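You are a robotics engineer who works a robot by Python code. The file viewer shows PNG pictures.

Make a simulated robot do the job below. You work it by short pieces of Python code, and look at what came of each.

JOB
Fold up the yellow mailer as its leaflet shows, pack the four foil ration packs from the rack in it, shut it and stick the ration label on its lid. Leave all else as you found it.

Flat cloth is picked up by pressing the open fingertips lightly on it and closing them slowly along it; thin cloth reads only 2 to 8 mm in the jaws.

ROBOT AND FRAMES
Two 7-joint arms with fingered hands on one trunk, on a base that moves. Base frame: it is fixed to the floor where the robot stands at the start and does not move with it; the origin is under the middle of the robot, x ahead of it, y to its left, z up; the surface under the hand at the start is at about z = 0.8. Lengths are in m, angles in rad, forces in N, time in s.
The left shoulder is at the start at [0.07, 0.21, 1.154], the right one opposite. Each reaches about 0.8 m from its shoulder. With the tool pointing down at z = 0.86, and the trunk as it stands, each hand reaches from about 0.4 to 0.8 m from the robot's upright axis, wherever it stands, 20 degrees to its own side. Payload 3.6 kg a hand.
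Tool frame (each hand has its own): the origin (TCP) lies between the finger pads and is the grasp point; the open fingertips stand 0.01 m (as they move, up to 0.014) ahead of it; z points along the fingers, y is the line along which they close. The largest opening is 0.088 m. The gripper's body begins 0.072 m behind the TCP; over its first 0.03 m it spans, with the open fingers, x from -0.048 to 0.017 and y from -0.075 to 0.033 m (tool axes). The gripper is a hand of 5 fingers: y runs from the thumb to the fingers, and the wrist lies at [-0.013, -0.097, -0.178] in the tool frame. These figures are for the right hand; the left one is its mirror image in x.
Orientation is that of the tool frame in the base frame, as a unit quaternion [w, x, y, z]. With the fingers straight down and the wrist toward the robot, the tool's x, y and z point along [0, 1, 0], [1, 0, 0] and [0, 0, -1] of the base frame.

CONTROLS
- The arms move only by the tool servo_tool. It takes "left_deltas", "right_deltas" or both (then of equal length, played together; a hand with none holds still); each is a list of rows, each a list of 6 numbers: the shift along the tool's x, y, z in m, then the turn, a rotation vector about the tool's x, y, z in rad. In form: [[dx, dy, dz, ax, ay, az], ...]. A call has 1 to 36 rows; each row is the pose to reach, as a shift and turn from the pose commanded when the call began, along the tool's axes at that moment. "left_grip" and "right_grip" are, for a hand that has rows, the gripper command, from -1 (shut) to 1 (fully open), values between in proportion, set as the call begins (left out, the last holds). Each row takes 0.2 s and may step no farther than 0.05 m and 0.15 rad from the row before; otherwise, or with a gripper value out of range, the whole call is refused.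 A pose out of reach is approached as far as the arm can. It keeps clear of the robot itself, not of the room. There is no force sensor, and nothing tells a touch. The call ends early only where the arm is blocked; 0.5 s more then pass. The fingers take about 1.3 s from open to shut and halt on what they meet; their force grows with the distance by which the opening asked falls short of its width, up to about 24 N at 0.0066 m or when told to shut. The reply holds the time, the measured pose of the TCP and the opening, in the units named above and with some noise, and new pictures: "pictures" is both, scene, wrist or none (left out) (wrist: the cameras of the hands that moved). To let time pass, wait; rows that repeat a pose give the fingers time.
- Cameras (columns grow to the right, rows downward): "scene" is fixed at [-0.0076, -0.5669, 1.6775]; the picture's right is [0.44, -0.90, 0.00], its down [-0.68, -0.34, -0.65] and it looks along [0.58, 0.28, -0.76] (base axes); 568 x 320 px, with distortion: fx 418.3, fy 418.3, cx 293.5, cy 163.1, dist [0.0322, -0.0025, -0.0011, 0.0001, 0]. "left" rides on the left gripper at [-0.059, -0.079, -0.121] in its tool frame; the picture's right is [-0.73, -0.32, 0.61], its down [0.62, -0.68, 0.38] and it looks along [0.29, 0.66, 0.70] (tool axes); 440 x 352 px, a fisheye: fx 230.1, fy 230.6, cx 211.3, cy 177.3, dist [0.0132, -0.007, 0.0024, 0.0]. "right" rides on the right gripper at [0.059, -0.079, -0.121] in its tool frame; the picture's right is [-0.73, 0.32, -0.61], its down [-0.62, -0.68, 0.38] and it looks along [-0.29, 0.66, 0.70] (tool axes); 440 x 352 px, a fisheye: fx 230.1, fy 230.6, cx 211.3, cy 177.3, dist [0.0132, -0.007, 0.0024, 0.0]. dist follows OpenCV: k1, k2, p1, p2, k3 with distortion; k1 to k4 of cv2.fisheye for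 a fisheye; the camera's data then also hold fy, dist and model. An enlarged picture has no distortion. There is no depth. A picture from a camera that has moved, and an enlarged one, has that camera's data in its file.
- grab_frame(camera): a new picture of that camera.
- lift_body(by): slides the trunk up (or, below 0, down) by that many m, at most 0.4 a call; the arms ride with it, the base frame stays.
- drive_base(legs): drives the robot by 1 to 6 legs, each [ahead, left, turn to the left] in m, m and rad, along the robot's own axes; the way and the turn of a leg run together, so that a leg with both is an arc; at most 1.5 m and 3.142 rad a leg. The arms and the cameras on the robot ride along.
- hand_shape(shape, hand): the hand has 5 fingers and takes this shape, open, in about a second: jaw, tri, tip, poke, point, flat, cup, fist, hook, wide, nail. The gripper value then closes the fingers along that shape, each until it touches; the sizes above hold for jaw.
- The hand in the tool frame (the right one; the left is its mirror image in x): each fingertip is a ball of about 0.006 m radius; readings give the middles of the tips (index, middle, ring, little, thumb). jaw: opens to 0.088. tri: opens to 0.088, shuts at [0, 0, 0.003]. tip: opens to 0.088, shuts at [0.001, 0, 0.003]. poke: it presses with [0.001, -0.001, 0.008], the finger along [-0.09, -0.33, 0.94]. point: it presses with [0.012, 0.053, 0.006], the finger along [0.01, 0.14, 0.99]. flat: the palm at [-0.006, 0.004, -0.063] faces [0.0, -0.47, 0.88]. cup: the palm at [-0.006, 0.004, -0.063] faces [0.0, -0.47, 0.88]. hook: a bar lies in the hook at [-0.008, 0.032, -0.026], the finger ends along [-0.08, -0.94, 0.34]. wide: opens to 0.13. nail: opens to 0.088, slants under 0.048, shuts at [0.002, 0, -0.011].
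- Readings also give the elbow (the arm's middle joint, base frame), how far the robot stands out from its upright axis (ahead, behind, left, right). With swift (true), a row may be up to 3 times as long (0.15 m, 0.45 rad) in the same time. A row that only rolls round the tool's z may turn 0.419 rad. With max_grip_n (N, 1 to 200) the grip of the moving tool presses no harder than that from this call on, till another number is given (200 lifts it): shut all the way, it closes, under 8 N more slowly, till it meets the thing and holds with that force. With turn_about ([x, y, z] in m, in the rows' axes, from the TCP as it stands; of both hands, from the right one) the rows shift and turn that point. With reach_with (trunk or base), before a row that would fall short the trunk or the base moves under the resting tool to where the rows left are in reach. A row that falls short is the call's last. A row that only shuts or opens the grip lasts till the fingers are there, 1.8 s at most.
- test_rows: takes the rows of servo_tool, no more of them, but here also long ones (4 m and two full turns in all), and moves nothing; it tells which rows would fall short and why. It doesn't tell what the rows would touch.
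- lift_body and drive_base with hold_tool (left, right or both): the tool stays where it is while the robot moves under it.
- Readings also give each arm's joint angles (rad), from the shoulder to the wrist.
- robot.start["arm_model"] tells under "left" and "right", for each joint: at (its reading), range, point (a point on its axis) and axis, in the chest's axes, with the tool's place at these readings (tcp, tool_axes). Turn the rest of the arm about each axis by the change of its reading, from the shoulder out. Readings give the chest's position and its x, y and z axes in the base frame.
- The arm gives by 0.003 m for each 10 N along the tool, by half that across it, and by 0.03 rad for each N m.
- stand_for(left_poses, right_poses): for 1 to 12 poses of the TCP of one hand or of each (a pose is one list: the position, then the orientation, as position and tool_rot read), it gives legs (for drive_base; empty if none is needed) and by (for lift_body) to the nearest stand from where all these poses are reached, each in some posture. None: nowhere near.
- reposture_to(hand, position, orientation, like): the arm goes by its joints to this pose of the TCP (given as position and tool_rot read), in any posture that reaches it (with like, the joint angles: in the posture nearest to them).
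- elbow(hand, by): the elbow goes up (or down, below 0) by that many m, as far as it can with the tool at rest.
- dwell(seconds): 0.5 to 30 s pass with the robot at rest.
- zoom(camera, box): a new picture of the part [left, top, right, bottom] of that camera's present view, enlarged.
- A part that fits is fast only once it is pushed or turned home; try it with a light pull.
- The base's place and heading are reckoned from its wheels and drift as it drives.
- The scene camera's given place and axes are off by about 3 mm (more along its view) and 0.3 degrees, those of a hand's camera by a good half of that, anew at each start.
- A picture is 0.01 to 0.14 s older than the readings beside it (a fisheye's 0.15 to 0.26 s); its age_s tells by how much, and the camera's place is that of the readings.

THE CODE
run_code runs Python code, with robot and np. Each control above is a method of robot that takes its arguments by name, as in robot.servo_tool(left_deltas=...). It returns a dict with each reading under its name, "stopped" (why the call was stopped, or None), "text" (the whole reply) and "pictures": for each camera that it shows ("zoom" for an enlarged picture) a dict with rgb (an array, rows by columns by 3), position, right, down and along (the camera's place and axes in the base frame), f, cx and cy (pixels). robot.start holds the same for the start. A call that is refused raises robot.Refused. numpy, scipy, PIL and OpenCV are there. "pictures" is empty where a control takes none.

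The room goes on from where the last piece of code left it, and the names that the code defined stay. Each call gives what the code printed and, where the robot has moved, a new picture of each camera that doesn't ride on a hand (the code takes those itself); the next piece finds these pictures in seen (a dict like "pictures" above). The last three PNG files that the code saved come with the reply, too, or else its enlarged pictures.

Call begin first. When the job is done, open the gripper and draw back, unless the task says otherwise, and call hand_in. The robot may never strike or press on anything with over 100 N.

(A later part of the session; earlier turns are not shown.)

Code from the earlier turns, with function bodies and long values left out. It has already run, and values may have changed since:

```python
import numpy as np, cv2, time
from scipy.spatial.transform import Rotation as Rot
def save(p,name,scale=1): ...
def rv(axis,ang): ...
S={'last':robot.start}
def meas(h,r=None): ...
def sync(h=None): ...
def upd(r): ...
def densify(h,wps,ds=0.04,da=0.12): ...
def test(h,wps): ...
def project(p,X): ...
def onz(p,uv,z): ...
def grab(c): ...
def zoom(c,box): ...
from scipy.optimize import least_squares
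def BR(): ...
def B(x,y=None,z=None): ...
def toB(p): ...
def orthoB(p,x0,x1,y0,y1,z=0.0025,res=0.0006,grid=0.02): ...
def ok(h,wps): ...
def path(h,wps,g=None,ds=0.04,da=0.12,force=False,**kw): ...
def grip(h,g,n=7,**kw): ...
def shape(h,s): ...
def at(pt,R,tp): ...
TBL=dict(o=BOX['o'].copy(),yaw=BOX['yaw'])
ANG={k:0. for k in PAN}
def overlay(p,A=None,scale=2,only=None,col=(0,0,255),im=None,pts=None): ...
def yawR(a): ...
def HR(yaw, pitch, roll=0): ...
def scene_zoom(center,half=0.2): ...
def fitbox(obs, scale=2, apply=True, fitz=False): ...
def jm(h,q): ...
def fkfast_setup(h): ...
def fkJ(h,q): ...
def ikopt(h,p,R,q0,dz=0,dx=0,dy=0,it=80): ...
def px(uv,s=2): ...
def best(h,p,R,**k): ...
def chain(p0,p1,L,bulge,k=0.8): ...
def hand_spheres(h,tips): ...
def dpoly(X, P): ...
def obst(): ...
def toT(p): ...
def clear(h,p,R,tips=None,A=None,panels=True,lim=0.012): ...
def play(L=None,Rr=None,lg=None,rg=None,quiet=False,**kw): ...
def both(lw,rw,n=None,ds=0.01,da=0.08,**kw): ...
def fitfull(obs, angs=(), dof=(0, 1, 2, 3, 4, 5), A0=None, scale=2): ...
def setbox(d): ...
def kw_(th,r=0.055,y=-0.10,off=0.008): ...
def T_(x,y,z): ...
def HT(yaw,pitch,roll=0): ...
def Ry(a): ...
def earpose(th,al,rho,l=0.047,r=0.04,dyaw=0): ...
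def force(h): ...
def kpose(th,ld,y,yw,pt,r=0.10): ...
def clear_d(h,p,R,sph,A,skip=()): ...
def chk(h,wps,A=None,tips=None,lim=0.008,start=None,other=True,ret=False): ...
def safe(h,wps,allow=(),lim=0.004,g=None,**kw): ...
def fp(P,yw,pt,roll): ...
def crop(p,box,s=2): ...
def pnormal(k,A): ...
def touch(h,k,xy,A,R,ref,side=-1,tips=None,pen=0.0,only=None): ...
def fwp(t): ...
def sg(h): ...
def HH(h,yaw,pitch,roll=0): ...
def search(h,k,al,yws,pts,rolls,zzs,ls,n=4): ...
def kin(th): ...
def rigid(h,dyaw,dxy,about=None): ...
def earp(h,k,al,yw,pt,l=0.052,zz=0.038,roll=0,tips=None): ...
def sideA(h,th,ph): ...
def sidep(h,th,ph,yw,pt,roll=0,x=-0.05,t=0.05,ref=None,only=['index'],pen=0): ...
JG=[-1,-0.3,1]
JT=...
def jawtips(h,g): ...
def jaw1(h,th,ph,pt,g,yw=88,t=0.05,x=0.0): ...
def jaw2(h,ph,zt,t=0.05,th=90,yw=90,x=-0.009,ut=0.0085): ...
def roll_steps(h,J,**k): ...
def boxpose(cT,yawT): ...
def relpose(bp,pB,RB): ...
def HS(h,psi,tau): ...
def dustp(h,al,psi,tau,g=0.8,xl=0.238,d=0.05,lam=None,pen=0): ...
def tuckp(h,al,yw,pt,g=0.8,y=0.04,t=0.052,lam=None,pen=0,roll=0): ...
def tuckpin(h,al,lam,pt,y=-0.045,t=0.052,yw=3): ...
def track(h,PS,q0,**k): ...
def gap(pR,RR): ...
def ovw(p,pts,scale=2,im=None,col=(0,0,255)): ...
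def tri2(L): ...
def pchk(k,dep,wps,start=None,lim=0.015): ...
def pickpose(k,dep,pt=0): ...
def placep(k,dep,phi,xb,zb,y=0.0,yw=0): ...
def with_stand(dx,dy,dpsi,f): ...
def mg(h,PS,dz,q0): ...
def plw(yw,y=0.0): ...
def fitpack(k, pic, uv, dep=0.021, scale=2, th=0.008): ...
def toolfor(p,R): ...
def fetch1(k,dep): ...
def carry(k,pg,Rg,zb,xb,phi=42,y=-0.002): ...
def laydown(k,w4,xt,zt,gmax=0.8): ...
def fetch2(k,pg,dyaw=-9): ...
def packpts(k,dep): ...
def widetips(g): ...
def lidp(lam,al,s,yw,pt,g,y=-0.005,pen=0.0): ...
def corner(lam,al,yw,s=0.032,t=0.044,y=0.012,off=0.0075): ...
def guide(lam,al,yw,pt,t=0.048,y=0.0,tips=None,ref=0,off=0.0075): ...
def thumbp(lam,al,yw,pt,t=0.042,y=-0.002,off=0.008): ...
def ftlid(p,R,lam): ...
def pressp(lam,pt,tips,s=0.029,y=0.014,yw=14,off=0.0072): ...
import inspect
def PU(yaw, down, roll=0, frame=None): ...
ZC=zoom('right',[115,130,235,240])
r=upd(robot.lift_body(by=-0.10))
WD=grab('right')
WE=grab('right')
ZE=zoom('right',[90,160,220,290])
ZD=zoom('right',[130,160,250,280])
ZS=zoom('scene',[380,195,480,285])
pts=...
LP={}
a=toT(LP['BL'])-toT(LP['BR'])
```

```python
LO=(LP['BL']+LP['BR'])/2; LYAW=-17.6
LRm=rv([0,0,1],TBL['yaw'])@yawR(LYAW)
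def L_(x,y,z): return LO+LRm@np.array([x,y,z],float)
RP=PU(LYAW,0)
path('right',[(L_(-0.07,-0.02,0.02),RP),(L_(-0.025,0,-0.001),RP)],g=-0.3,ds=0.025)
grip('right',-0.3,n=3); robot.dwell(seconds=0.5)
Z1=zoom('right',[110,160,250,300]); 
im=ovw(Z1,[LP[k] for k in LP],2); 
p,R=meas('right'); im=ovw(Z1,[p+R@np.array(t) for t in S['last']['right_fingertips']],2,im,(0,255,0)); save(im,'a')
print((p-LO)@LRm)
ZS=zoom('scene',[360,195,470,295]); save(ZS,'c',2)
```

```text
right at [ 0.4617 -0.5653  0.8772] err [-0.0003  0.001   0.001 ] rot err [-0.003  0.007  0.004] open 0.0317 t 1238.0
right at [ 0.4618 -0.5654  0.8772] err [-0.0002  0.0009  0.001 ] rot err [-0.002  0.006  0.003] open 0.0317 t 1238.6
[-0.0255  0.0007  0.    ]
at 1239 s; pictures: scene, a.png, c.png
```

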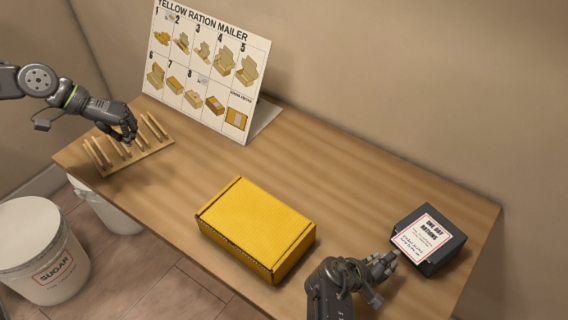

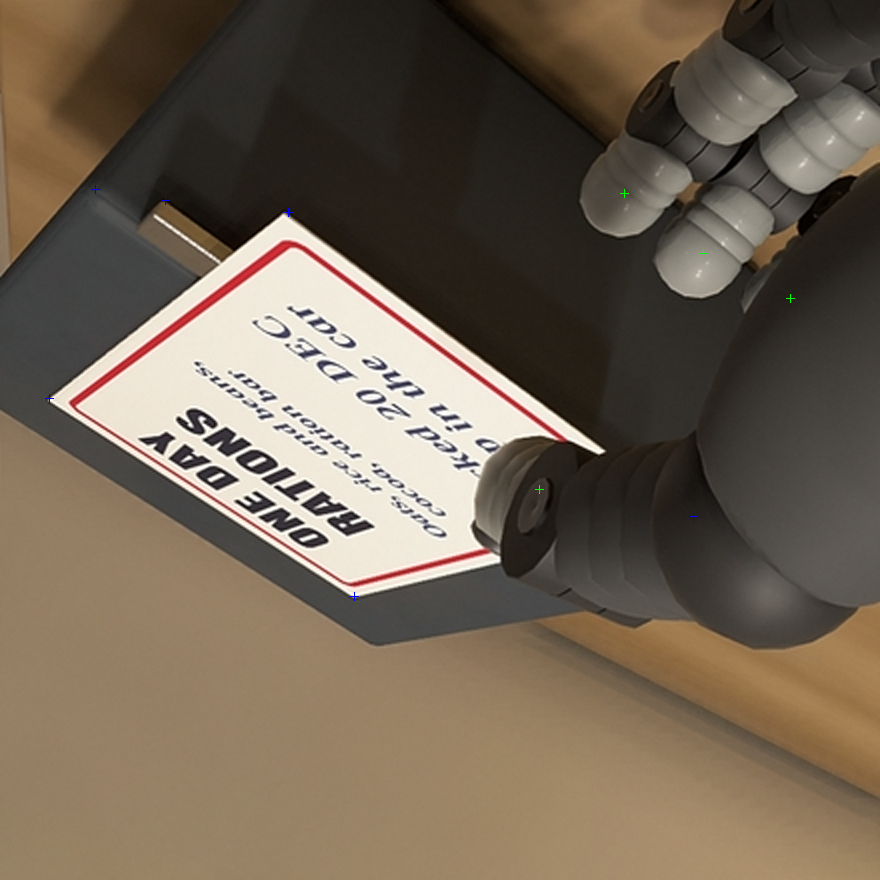

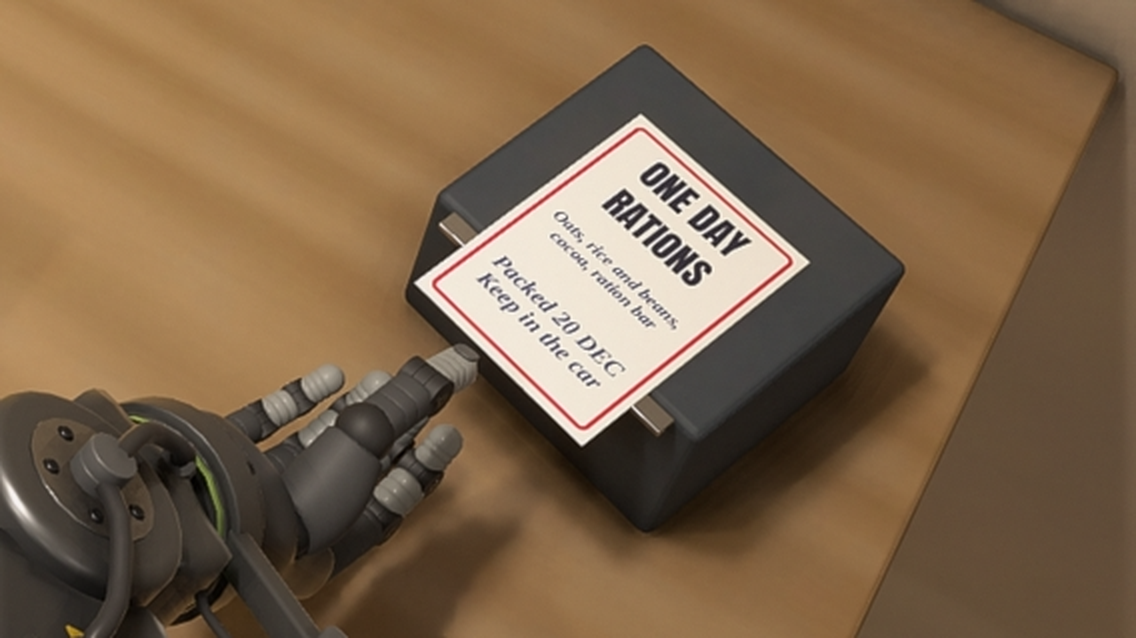

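```python
path('right',[(L_(0.009,0,-0.0015),RP)],ds=0.008)
grip('right',-0.75,n=4)
Z1=zoom('right',[110,160,250,300]); save(Z1,'a',2)
grip('right',-1,n=8,max_grip_n=8); robot.dwell(seconds=0.5)
Z2=zoom('right',[110,160,250,300]); save(Z2,'b',2)
print(S['last']['right_fingertips'], (meas('right')[0]-LO)@LRm)
ZS=zoom('scene',[360,195,470,295]); save(ZS,'c',2)
```

```text
right at [ 0.4927 -0.5823  0.8736] err [ 0.0003 -0.0009 -0.0021] rot err [ 0.001  0.001 -0.001] open 0.0317 t 1240.8
right at [ 0.4929 -0.5822  0.8735] err [ 0.0005 -0.0008 -0.0022] rot err [ 0.001  0.004 -0.   ] open 0.0099 t 1242.6
right at [ 0.4928 -0.5821  0.8739] err [ 0.0004 -0.0007 -0.0018] rot err [-0.     0.003  0.003] open 0.0 t 1244.6
[[0.0069, 0.0027, 0.0023], [-0.0105, 0.0036, 0.0026], [-0.0244, 0.0006, 0.001], [-0.0363, 0.0003, -0.0113], [-0.0002, -0.0059, 0.0023]] [ 0.0097 -0.0004 -0.0033]
at 1245 s; pictures: scene, a.png, b.png, c.png
```

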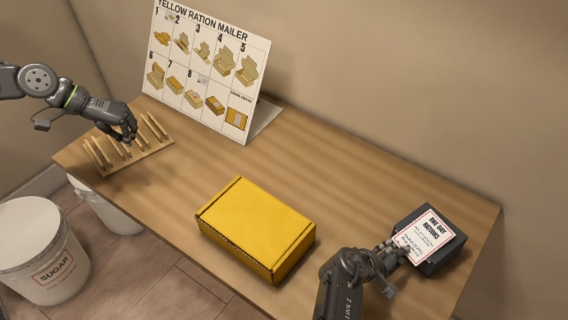

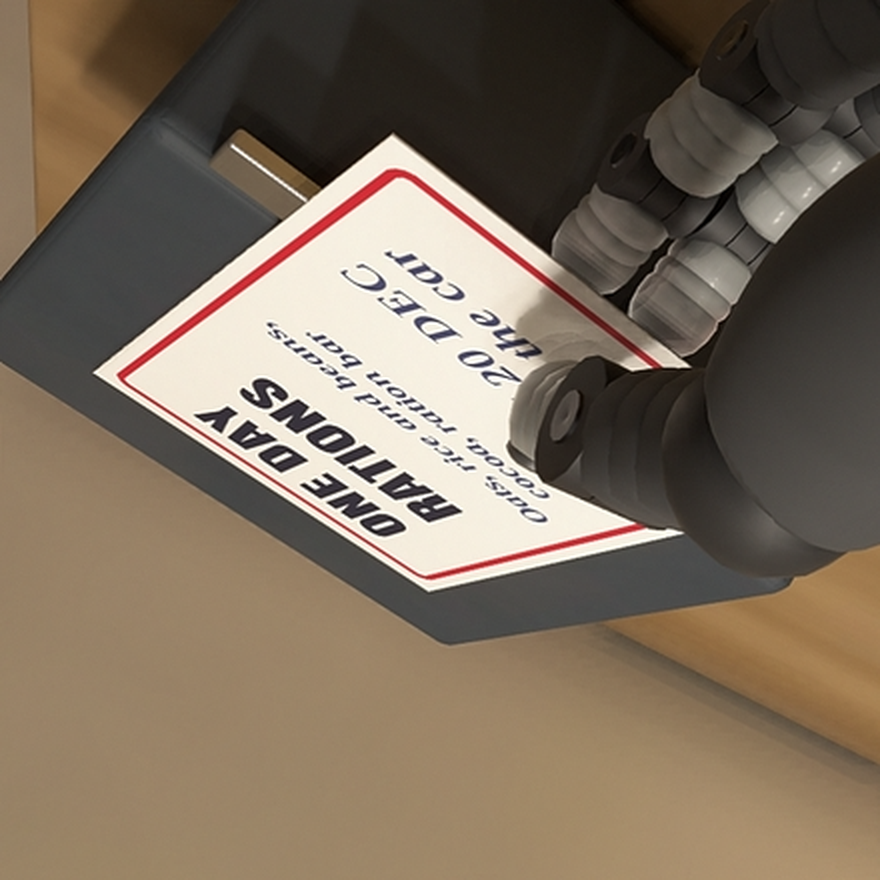

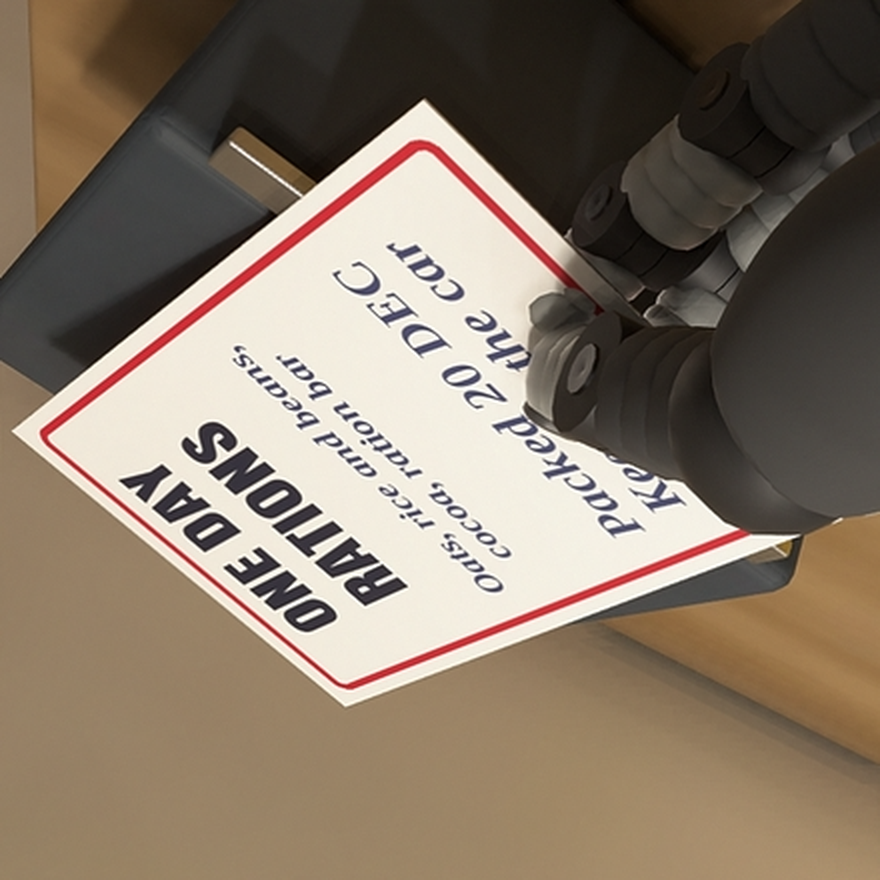

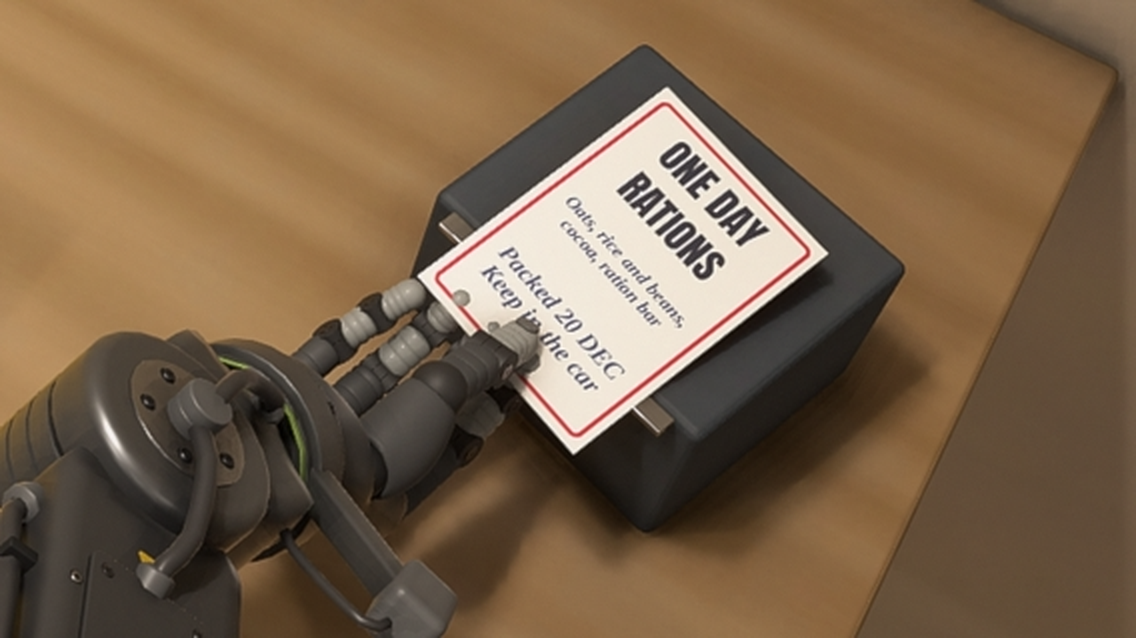

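```python
path('right',[(L_(0.0,0,0.03),RP)],ds=0.006)
path('right',[(L_(-0.05,0.03,0.07),RP)],ds=0.015)
robot.dwell(seconds=0.7)
Z3=zoom('right',[100,160,250,310]); save(Z3,'a',2); P3=meas('right')
ZS=zoom('scene',[350,185,470,295]); save(ZS,'c',2)
```

```text
right at [ 0.4848 -0.5792  0.9062] err [ 0.0005 -0.0018 -0.001 ] rot err [ 0.001  0.004 -0.   ] open 0.0 t 1246.8
right at [ 0.4534 -0.5276  0.9462] err [ 0.0004  0.0007 -0.001 ] rot err [-0.     0.003 -0.001] open 0.0 t 1248.3
at 1249 s; pictures: scene, a.png, c.png
```

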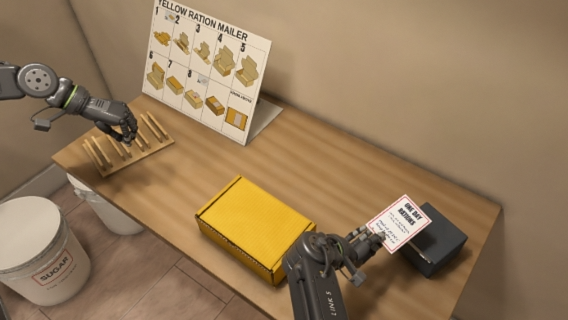

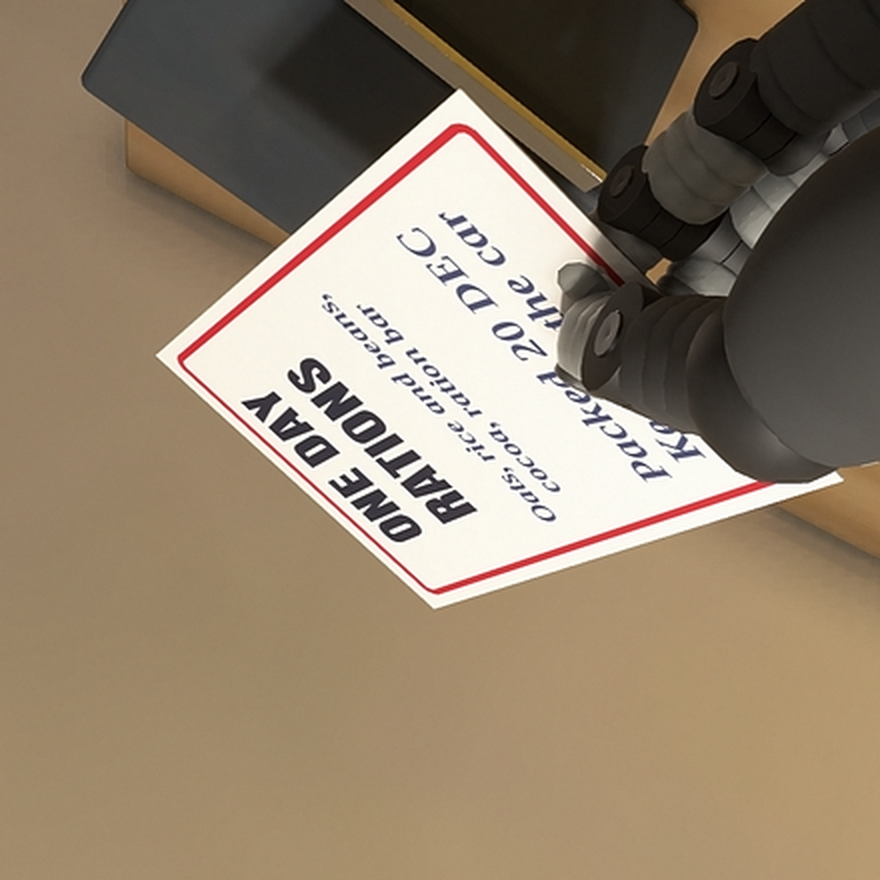

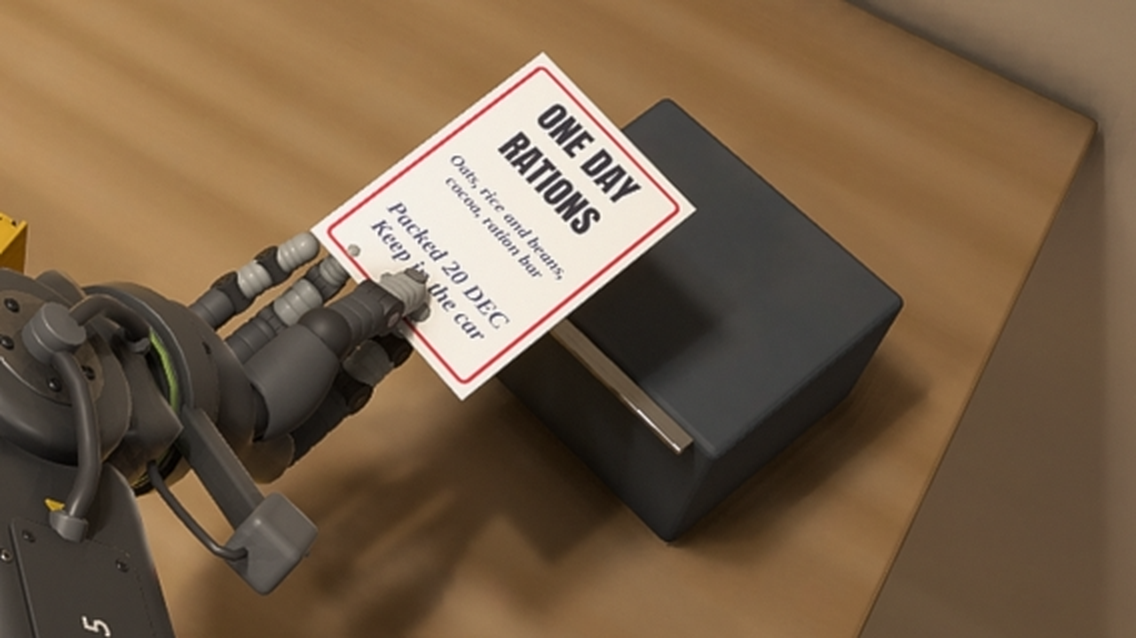

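```python
LC=np.array([[0.056,0.03735,0],[0.056,-0.03735,0],[-0.056,-0.03735,0],[-0.056,0.03735,0]]) # TL TR BR BL
def fitlab(pic,uv,P,idx=(0,1,2,3),x0=None):
    p,R=P; R0=np.c_[[0,0,1],[-1,0,0],[0,-1,0]].astype(float)
    def f(v):
        Rl=R0@Rot.from_rotvec(v[3:]).as_matrix(); W=p+(v[:3]+LC[list(idx)]@Rl.T)@R.T
        return ((project(pic,W)+0.5)*2-0.5-np.array(uv)).ravel()
    s=least_squares(f,[0,-0.005,0.047,0,-0.15,0] if x0 is None else x0); v=s.x
    print('label in tool',v[:3].round(4),'deg(roll,pitch,yaw)',np.degrees(v[3:]).round(1),'res',s.fun.round(1))
    return v[:3],R0@Rot.from_rotvec(v[3:]).as_matrix()
LT=fitlab(Z3,[(435,609),(156,356),(459,89),(843,478)],P3)
print((LT[0]+LC@LT[1].T).round(4))
Rl=HH('left',60,15,0)
wps=[(B(0.0,0.16,0.20),Rl),(B(0.03,0.08,0.15),Rl)]
chk('left',wps); path('left',wps)
shape('left','poke') if 'shape' in globals() else None
robot.dwell(seconds=0.5); WL=grab('left'); save(overlay(WL,ANG),'a')
print(S['last']['left_fingertips'],S['last']['left_shape'])
```

```text
label in tool [-0.0009 -0.006   0.0478] deg(roll,pitch,yaw) [ 9.5 -5.6  0.9] res [ 0.1 -0.3 -0.1  0.4  0.1 -0.3 -0.2  0.3]
[[-0.0381 -0.0176  0.1026]
 [ 0.0355 -0.0053  0.1044]
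 [ 0.0364  0.0056 -0.0071]
 [-0.0373 -0.0067 -0.0088]]
chk left clear
left at [ 0.4576 -0.1821  0.9503] err [-0.002  -0.0007  0.0003] rot err [-0.002 -0.002  0.   ] open 0.0003 t 1251.6
[[-0.0009, 0.0041, 0.0034], [0.0084, -0.0024, -0.0348], [0.0208, -0.006, -0.043], [0.033, -0.0072, -0.0472], [-0.0085, -0.0008, -0.0332]] poke
at 1254 s; pictures: scene, a.png
```

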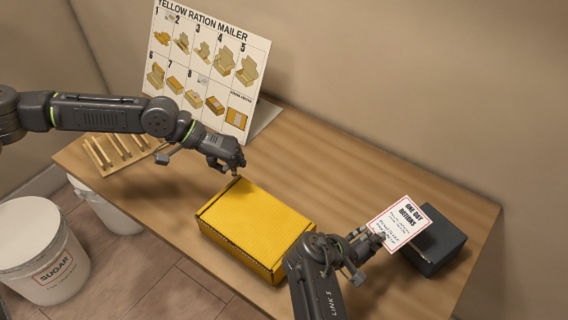

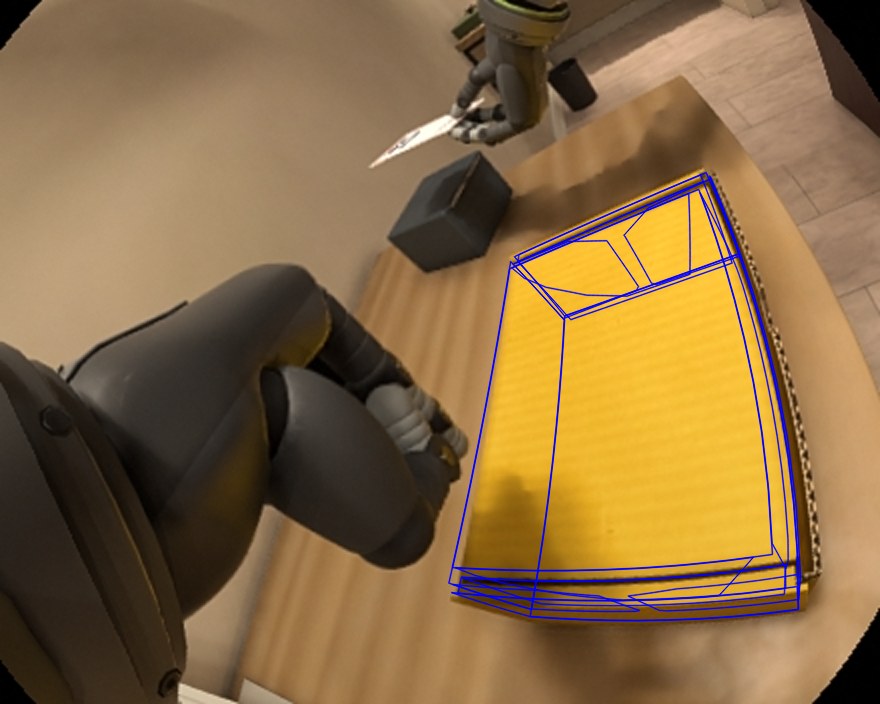

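```python
path('left',[(B(0.04,0.07,0.19),HH('left',60,5,0))]); robot.dwell(seconds=0.5)
ZA=zoom('left',[215,100,425,310]); save(ZA,'a',2)
im=orthoB(ZA,-0.1,0.1,-0.14,0.14,z=0.075,res=0.0003); save(im,'b')
```

```text
left at [ 0.4658 -0.1942  0.9888] err [-0.0015 -0.0009 -0.0012] rot err [-0.002  0.003 -0.   ] open 0.0003 t 1254.7
at 1255 s; pictures: scene, a.png, b.png
```

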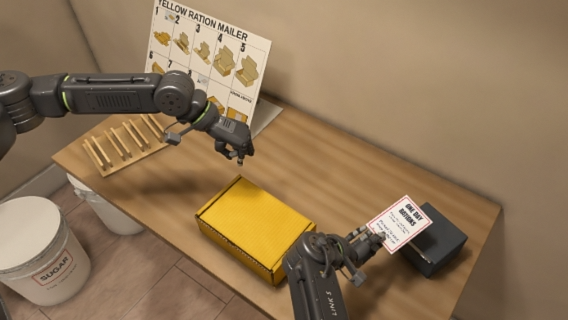

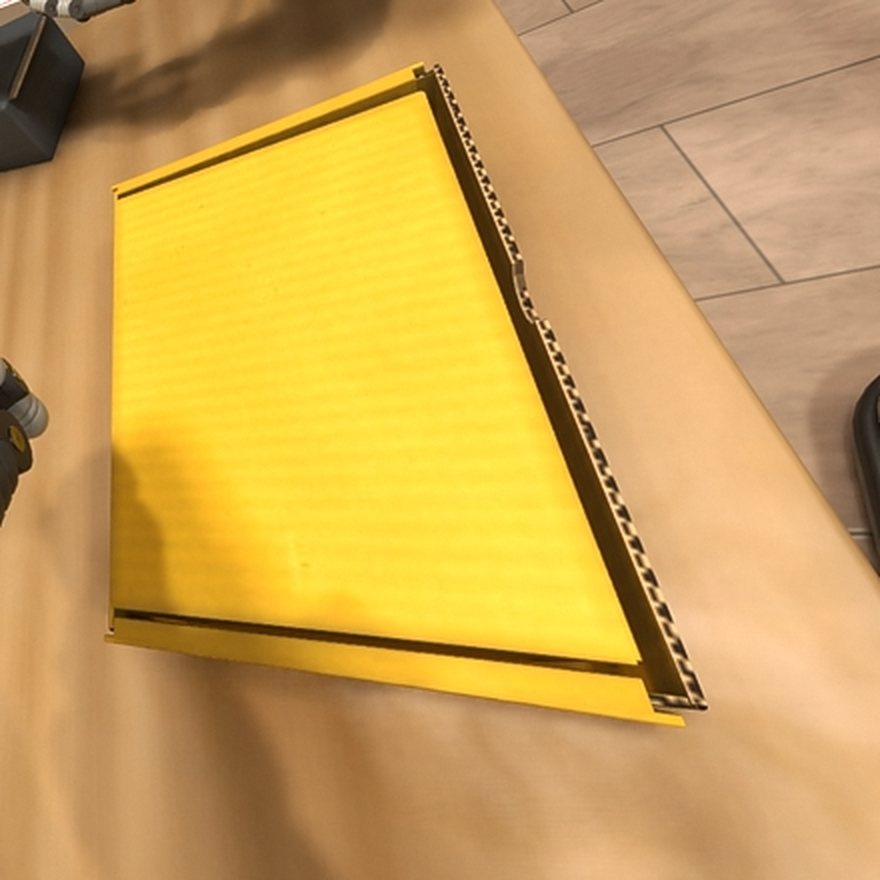

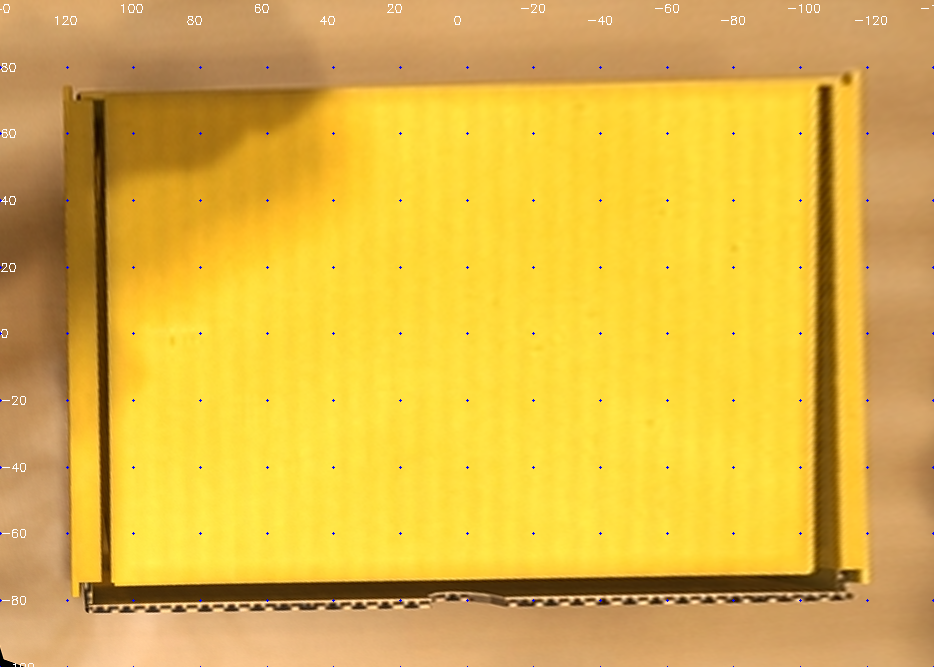

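```python
setbox([-0.4,0.5,0,0,0,1.0]); ANG.update(F=87)
YL=-0.0203
def labpose(theta,dz=0,dx=0,dy=0,yaw=0):
    Rw=BR()@yawR(yaw)@rv([0,1,0],np.radians(theta))
    c=B(0.056+dx,YL+dy,0.075+dz)-Rw@np.array([0.056,0,0])
    R=Rw@LT[1].T; return c-R@LT[0],R
for th_ in (14,18,22):
    p,R=labpose(th_); print(th_,toB(p).round(3)); chk('right',[(p,R)],start=(p,R),lim=0.02,other=False); chk('right',[(p,R)],start=(p,R),lim=0.02,tips=jawtips('right',-0.7),other=False)
    q,e,m,el=ikopt('right',p,R,S['last']['right_joint angles']); print(q.round(2),round(e,4),round(m,2),el.round(2))
wR=[(L_(-0.08,0.1,0.10),RP),labpose(18,dz=0.06),labpose(18,dz=0.012)]
print(test('right',wR))
PK=np.array([-0.0009,0.0041,0.0034])
for yw,pt_ in ((60,15),(75,20),(90,20)):
    Rl=HH('left',yw,pt_,0); p=at((0.045,YL,0.085),Rl,PK)
    q,e,m,el=ikopt('left',p,Rl,S['last']['left_joint angles']); print(yw,q.round(2),round(e,4),round(m,2),el.round(2))
    pr,Rr=labpose(18); C,r_,n_=hand_spheres('right',S['last']['right_fingertips']); C2,r2,n2=hand_spheres('left',S['last']['left_fingertips'])
    D=np.linalg.norm((C@Rr.T+pr)[:,None]-(C2@Rl.T+p)[None],axis=2)-r_[:,None]-r2[None]; i,j=np.unravel_index(D.argmin(),D.shape); print(D.min(),n_[i],n2[j])
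```

```text
14 [-0.045 -0.021  0.099]
chk right F:middle-2@1.0 lid:middle1@1.0 tuck:middle1@1.0
chk right F:ring-7@1.0 lid:middle-7@1.0 tuck:middle-7@1.0
[ 1.31  0.1  -1.85  1.61  0.69 -1.41 -1.63] 0.0692 0.0 [-0.25 -0.3   0.33]
18 [-0.043 -0.021  0.106]
chk right F:middle7@1.0 lid:middle9@1.0 tuck:middle9@1.0
chk right F:middle1@1.0 lid:middle1@1.0 tuck:middle1@1.0
[ 1.37  0.1  -1.85  1.59  0.81 -1.39 -1.67] 0.0729 0.02 [-0.24 -0.3   0.35]
22 [-0.041 -0.021  0.113]
chk right F:middle16@1.0 lid:middle17@1.0 tuck:middle17@1.0
chk right F:middle10@1.0 lid:middle9@1.0 tuck:middle10@1.0
[ 1.41  0.1  -1.84  1.56  0.93 -1.38 -1.72] 0.0773 0.04 [-0.24 -0.3   0.36]
every row is in reach
right fingertips at the last pose, as now bent (base frame): [[0.367, -0.272, 0.915], [0.369, -0.257, 0.914], [0.37, -0.243, 0.914], [0.362, -0.228, 0.916], [0.371, -0.266, 0.922]]
60 [ 1.09  0.8  -1.45  1.54  1.35 -0.44 -0.14] 0.0 0.97 [-0.19  0.33  0.31]
0.0327170370442422 wrist cam
75 [ 0.97  0.75 -1.25  1.36  1.96 -0.61 -0.99] 0.0 0.81 [-0.2   0.32  0.29]
0.05705300048354019 ring thumb
90 [ 1.03  0.64 -1.24  1.1   2.18 -0.92 -1.36] 0.0 0.5 [-0.18  0.29  0.29]
0.06621585509886817 thumb index
at 1255 s; pictures: scene
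```

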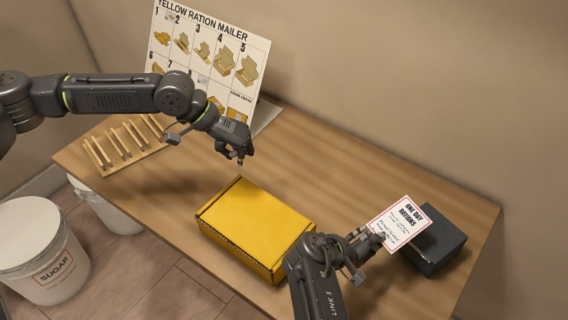

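```python
qr=[1.1,0.3,-1.56,1.2,0.3,-0.8,-1.7]; ql=[0.97,0.75,-1.25,1.36,1.96,-0.61,-0.99]
p,R=labpose(20)
PR=[(p,R),(p+BR()@np.array([-0.07,0,0.02]),R),labpose(20,dz=0.05)]
Rl=HH('left',75,20,0); PL=[(at((0.045,YL,0.08),Rl,PK),Rl),(at((0.045,YL-0.03,0.08),Rl,PK),Rl),(at((-0.045,YL,0.075),Rl,PK),Rl)]
res=[]
for dx in (-0.1,-0.05,0):
  for dy in (0,0.1,0.2):
    for dp in (0,13,25):
      for dz in (-0.05,0.0,0.08):
        a,b=with_stand(dx,dy,dp,lambda:(mg('right',PR,dz,qr),mg('left',PL,dz,ql)))
        res.append((min(a,b),dx,dy,dp,dz,a,b))
res.sort(reverse=True)
for r_ in res[:20]: print(r_)
```

```text
(0.26, -0.05, 0.2, 0, -0.05, 0.26, 0.52)
(0.25, -0.1, 0.1, 0, -0.05, 0.25, 0.53)
(0.21, -0.05, 0.1, 0, -0.05, 0.21, 0.78)
(0.19, -0.05, 0.1, 0, 0.0, 0.19, 0.72)
(0.17, 0, 0.2, 0, 0.0, 0.17, 0.62)
(0.17, 0, 0.1, 0, -0.05, 0.17, 0.67)
(0.17, -0.05, 0.1, 0, 0.08, 0.17, 0.51)
(0.17, -0.05, 0, 13, -0.05, 0.17, 0.52)
(0.14, 0, 0.1, 13, -0.05, 0.14, 0.55)
(0.13, 0, 0.1, 0, 0.0, 0.13, 0.77)
(0.12, 0, 0.2, 0, -0.05, 0.12, 0.66)
(0.12, 0, 0, 13, -0.05, 0.12, 0.7)
(0.09, 0, 0.1, 0, 0.08, 0.09, 0.76)
(0.09, 0, 0, 13, 0.0, 0.09, 0.7)
(0.05, 0, 0, 13, 0.08, 0.05, 0.52)
(-0.04, 0, 0.1, 13, 0.0, 0.12, -0.04)
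(-0.08, 0, 0.2, 0, 0.08, 0.15, -0.08)
(-0.41, -0.05, 0.2, 0, 0.0, 0.24, -0.41)
(-0.6, -0.1, 0.1, 0, 0.08, 0.23, -0.6)
(-0.69, -0.05, 0, 13, 0.0, 0.14, -0.69)
at 1255 s; pictures: none, as the robot has not moved
```

```python
res=[]
for dx in (-0.12,-0.06,0):
  for dy in (0.05,0.15,0.25):
    for dp in (-30,-15,0):
      for dz in (-0.2,-0.12,-0.05,0.03):
        a=with_stand(dx,dy,dp,lambda:mg('right',PR,dz,qr))
        b=with_stand(dx,dy,dp,lambda:mg('left',PL,dz,ql)) if a>0.2 else -1
        res.append((min(a,b),dx,dy,dp,dz,a,b))
res.sort(reverse=True)
for r_ in res[:14]:
    _,dx,dy,dp,dz,a,b=r_
    print(r_,with_stand(dx,dy,dp,lambda:ikopt('right',*PR[0],qr,dz=dz))[0].round(2))
```

```text
(0.37, -0.12, 0.25, -15, -0.05, 0.37, 0.55) [ 1.54  0.23 -1.83  1.35  1.14 -1.02 -2.4 ]
(0.35, -0.06, 0.25, -15, -0.12, 0.35, 0.79) [ 1.81  0.34 -1.94  1.72  1.26 -1.05 -2.2 ]
(0.34, -0.06, 0.25, -15, -0.05, 0.34, 0.82) [ 1.61  0.34 -1.92  1.67  1.06 -1.05 -2.17]
(0.34, -0.12, 0.25, -15, -0.12, 0.34, 0.68) [ 1.72  0.24 -1.87  1.4   1.32 -1.05 -2.43]
(0.33, -0.06, 0.25, -15, 0.03, 0.33, 0.71) [ 1.36  0.32 -1.85  1.55  0.86 -1.02 -2.2 ]
(0.31, 0, 0.25, -30, -0.12, 0.31, 0.32) [ 1.75  0.12 -1.83  1.73  1.22 -1.1  -2.22]
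(0.31, -0.06, 0.25, -15, -0.2, 0.31, 0.75) [ 2.01  0.34 -1.95  1.7   1.49 -1.07 -2.3 ]
(0.3, 0, 0.25, -30, -0.05, 0.3, 0.42) [ 1.53  0.12 -1.83  1.69  1.01 -1.12 -2.22]
(0.28, 0, 0.25, -15, -0.05, 0.28, 0.65) [ 1.67  0.41 -2.    1.93  0.98 -1.09 -1.96]
(0.28, 0, 0.25, -15, -0.2, 0.28, 0.51) [ 2.12  0.42 -1.99  1.97  1.46 -1.07 -2.12]
(0.28, 0, 0.25, -30, -0.2, 0.31, 0.28) [ 1.97  0.12 -1.82  1.72  1.47 -1.1  -2.3 ]
(0.28, -0.06, 0.15, 0, -0.12, 0.28, 0.68) [ 1.9   0.39 -2.05  1.85  1.25 -1.12 -1.88]
(0.28, -0.12, 0.25, -15, -0.2, 0.28, 0.71) [ 1.9   0.23 -1.89  1.39  1.52 -1.1  -2.5 ]
(0.27, 0, 0.25, -30, 0.03, 0.27, 0.6) [ 1.27  0.11 -1.79  1.56  0.79 -1.1  -2.28]
at 1255 s; pictures: none, as the robot has not moved
```

```python
sc=grab('scene'); save(sc,'a',2)
for nm,uv,z in (('sugar bottom near',(88,280),0.0),('sugar bottom',(55,305),0.0),('sugar top c',(18,232),0.33),('other',(130,235),0.0)):
    print(nm,toT(onz(sc,np.array(uv,float),z)).round(2))
for st in ((-0.08,0.18,-8,-0.06),(-0.09,0.2,-10,-0.06),(-0.10,0.22,-12,-0.06)):
    dx,dy,dp,dz=st
    print(st,with_stand(dx,dy,dp,lambda:(mg('right',PR,dz,qr),mg('left',PL,dz,ql),toT(S['last']['chest position']).round(2))))
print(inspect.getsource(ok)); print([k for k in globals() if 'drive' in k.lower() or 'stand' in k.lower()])
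```

```text
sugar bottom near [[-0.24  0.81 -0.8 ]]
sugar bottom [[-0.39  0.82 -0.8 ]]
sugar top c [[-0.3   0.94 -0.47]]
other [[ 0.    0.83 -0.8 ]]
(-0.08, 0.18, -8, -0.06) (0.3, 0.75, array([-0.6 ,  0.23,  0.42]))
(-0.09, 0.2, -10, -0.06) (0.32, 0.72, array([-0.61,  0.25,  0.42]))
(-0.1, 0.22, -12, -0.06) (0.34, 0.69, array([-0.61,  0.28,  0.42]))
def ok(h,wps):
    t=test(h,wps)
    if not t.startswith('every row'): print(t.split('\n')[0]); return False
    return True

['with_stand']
at 1255 s; pictures: a.png
```

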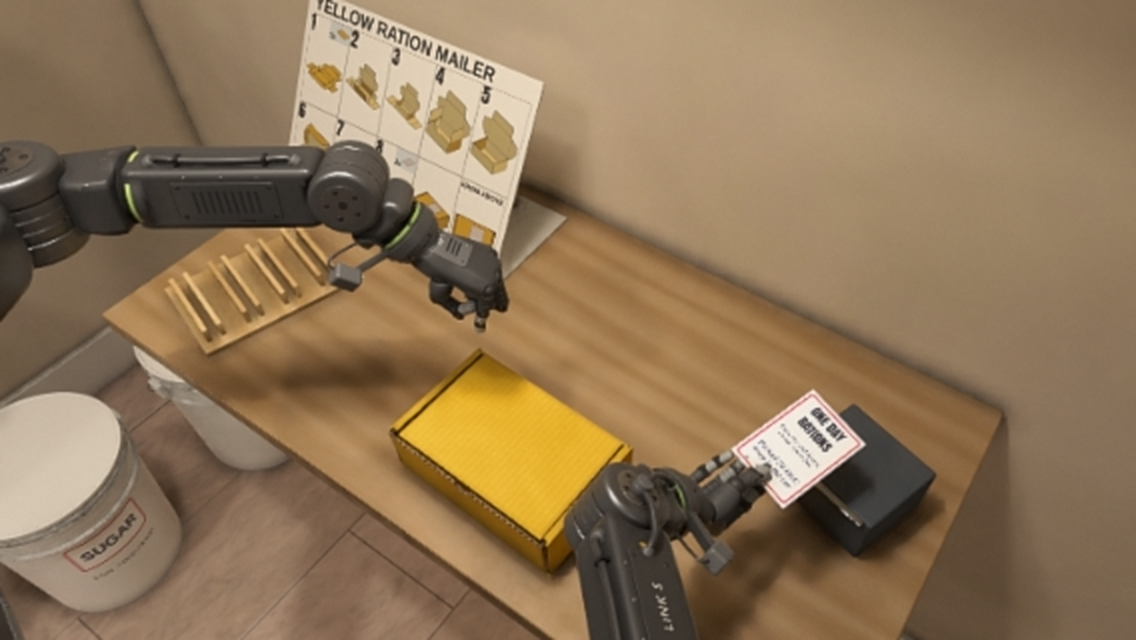

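```python
path('right',[(L_(-0.04,0.03,0.14),PU(-15,10))],ds=0.02)
path('left',[(B(0.04,0.09,0.24),HH('left',65,10,0))])
r=upd(robot.drive_base(legs=[[-0.09,0.20,0],[0,0,float(np.radians(-10))]])); print(r['stopped'],r['robot x, y, heading'])
r=upd(robot.lift_body(by=-0.05)); sync(); print(r['stopped'],toB(meas('right')[0]),toB(meas('left')[0]),r['chest position'])
path('left',[(B(0.04,0.07,0.19),HH('left',60,5,0))]); robot.dwell(seconds=0.5)
ZA=zoom('left',[215,100,425,310])
im=orthoB(ZA,-0.1,0.1,-0.14,0.14,z=0.075,res=0.0003); save(im,'b')
Z3=zoom('right',[100,160,250,310]); save(Z3,'a',2); P3=meas('right')
```

```text
right at [ 0.4622 -0.5328  1.0182] err [ 0.0003 -0.0001  0.001 ] rot err [ 0.001 -0.002  0.001] open 0.0 t 1256.6
left at [ 0.4679 -0.1723  1.0403] err [-0.0019 -0.0001  0.0003] rot err [-0.001  0.003 -0.001] open 0.0003 t 1257.7
None [-0.1397, 0.067, -0.582]
None [ 0.0082 -0.1545  0.1666] [0.003  0.2066 0.1907] [-0.1356, 0.0677, 1.1686]
left at [ 0.468  -0.1953  0.9908] err [ 0.0021 -0.0035  0.0008] rot err [ 0.006  0.001 -0.001] open 0.0003 t 1263.0
at 1264 s; pictures: scene, b.png, a.png
```

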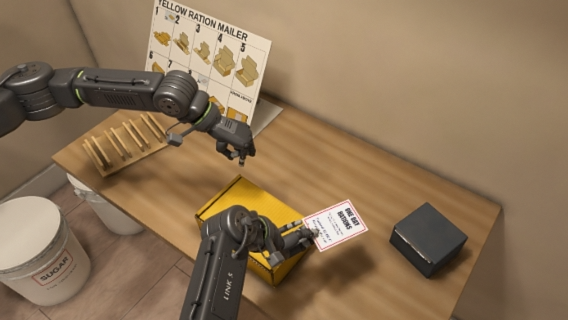

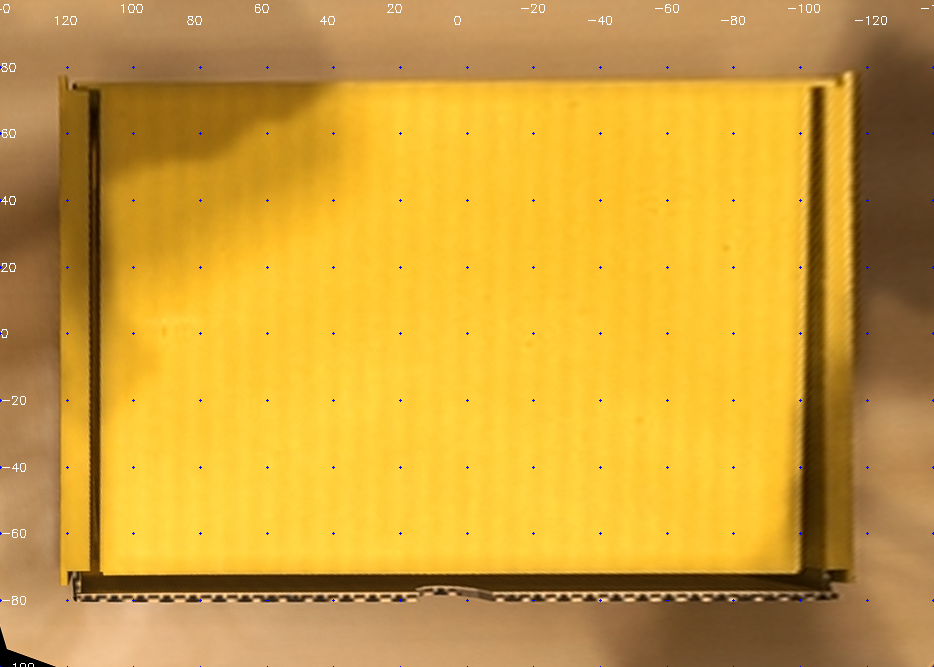

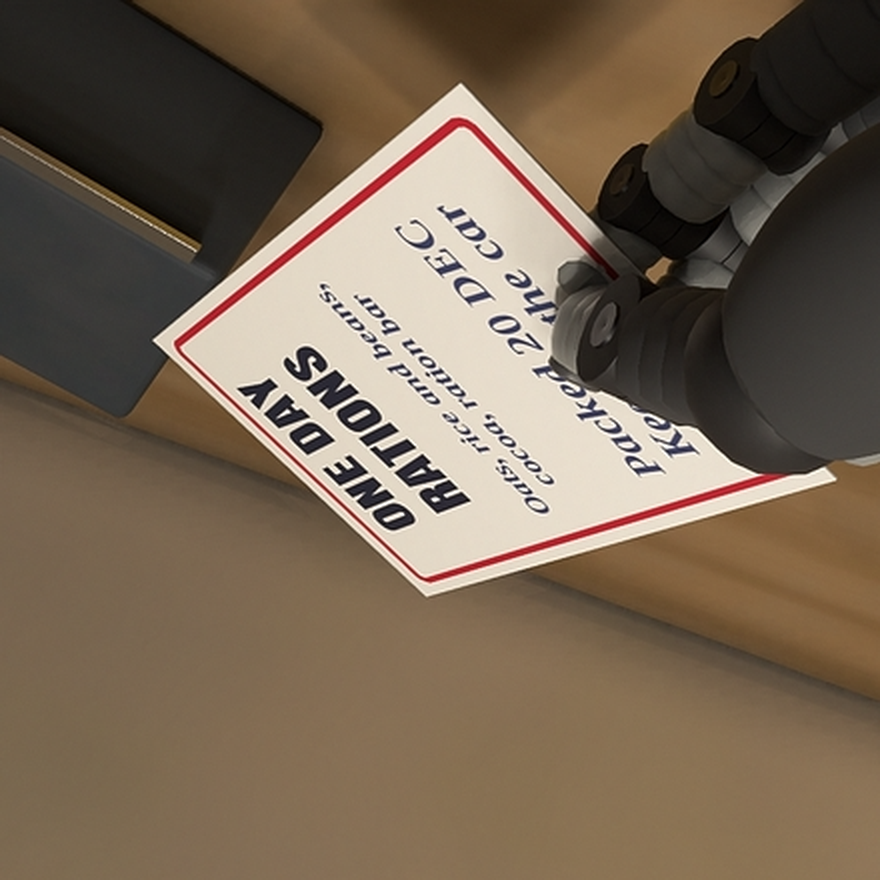

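```python
setbox([1.3,2.8,0,0,0,0.25])
LT=fitlab(Z3,[(426,597),(153,341),(461,84),(836,480)],P3)
Rl=HH('left',75,20,0)
path('left',[(at((0.05,0.06,0.13),Rl,PK),Rl)])
wR=[labpose(20,dz=0.05),labpose(20,dz=0.015)]
chk('right',wR,lim=0.02)
ps=densify('right',wR,0.02,0.08); print(len(ps),test('right',ps))
path('right',wR,ds=0.02,da=0.08); print(S['last']['right_joint angles'])
robot.dwell(seconds=0.7)
Z3=zoom('right',[100,160,250,310]); P3=meas('right'); save(Z3,'a',2)
ZA=zoom('left',[215,120,375,280]); 
im=ovw(ZA,P3[0]+(LT[0]+LC@LT[1].T)@P3[1].T,2); im=ovw(ZA,B(LC+[0,YL,0.0725]),2,im,(255,0,0)); save(im,'b')
```

```text
label in tool [ 0.002  -0.0044  0.0497] deg(roll,pitch,yaw) [ 9.9 -5.1 -0.5] res [ 0.4  0.1 -0.3 -0.2  0.1  0.  -0.2  0. ]
left at [ 0.4792 -0.1992  0.9312] err [ 0.0033 -0.0035 -0.0006] rot err [-0.003 -0.002 -0.   ] open 0.0003 t 1265.1
chk right clear
10 every row is in reach
right fingertips at the last pose, as now bent (base frame): [[0.37, -0.267, 0.922], [0.371, -0.252, 0.922], [0.371, -0.238, 0.923], [0.363, -0.223, 0.925], [0.373, -0.261, 0.931]]
right at [ 0.3689 -0.2598  0.9265] err [0.0003 0.001  0.0005] rot err [ 0.001  0.002 -0.003] open 0.0 t 1267.6
[1.52, 0.323, -1.751, 1.597, 1.03, -1.18, -2.22]
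at 1268 s; pictures: scene, a.png, b.png
```

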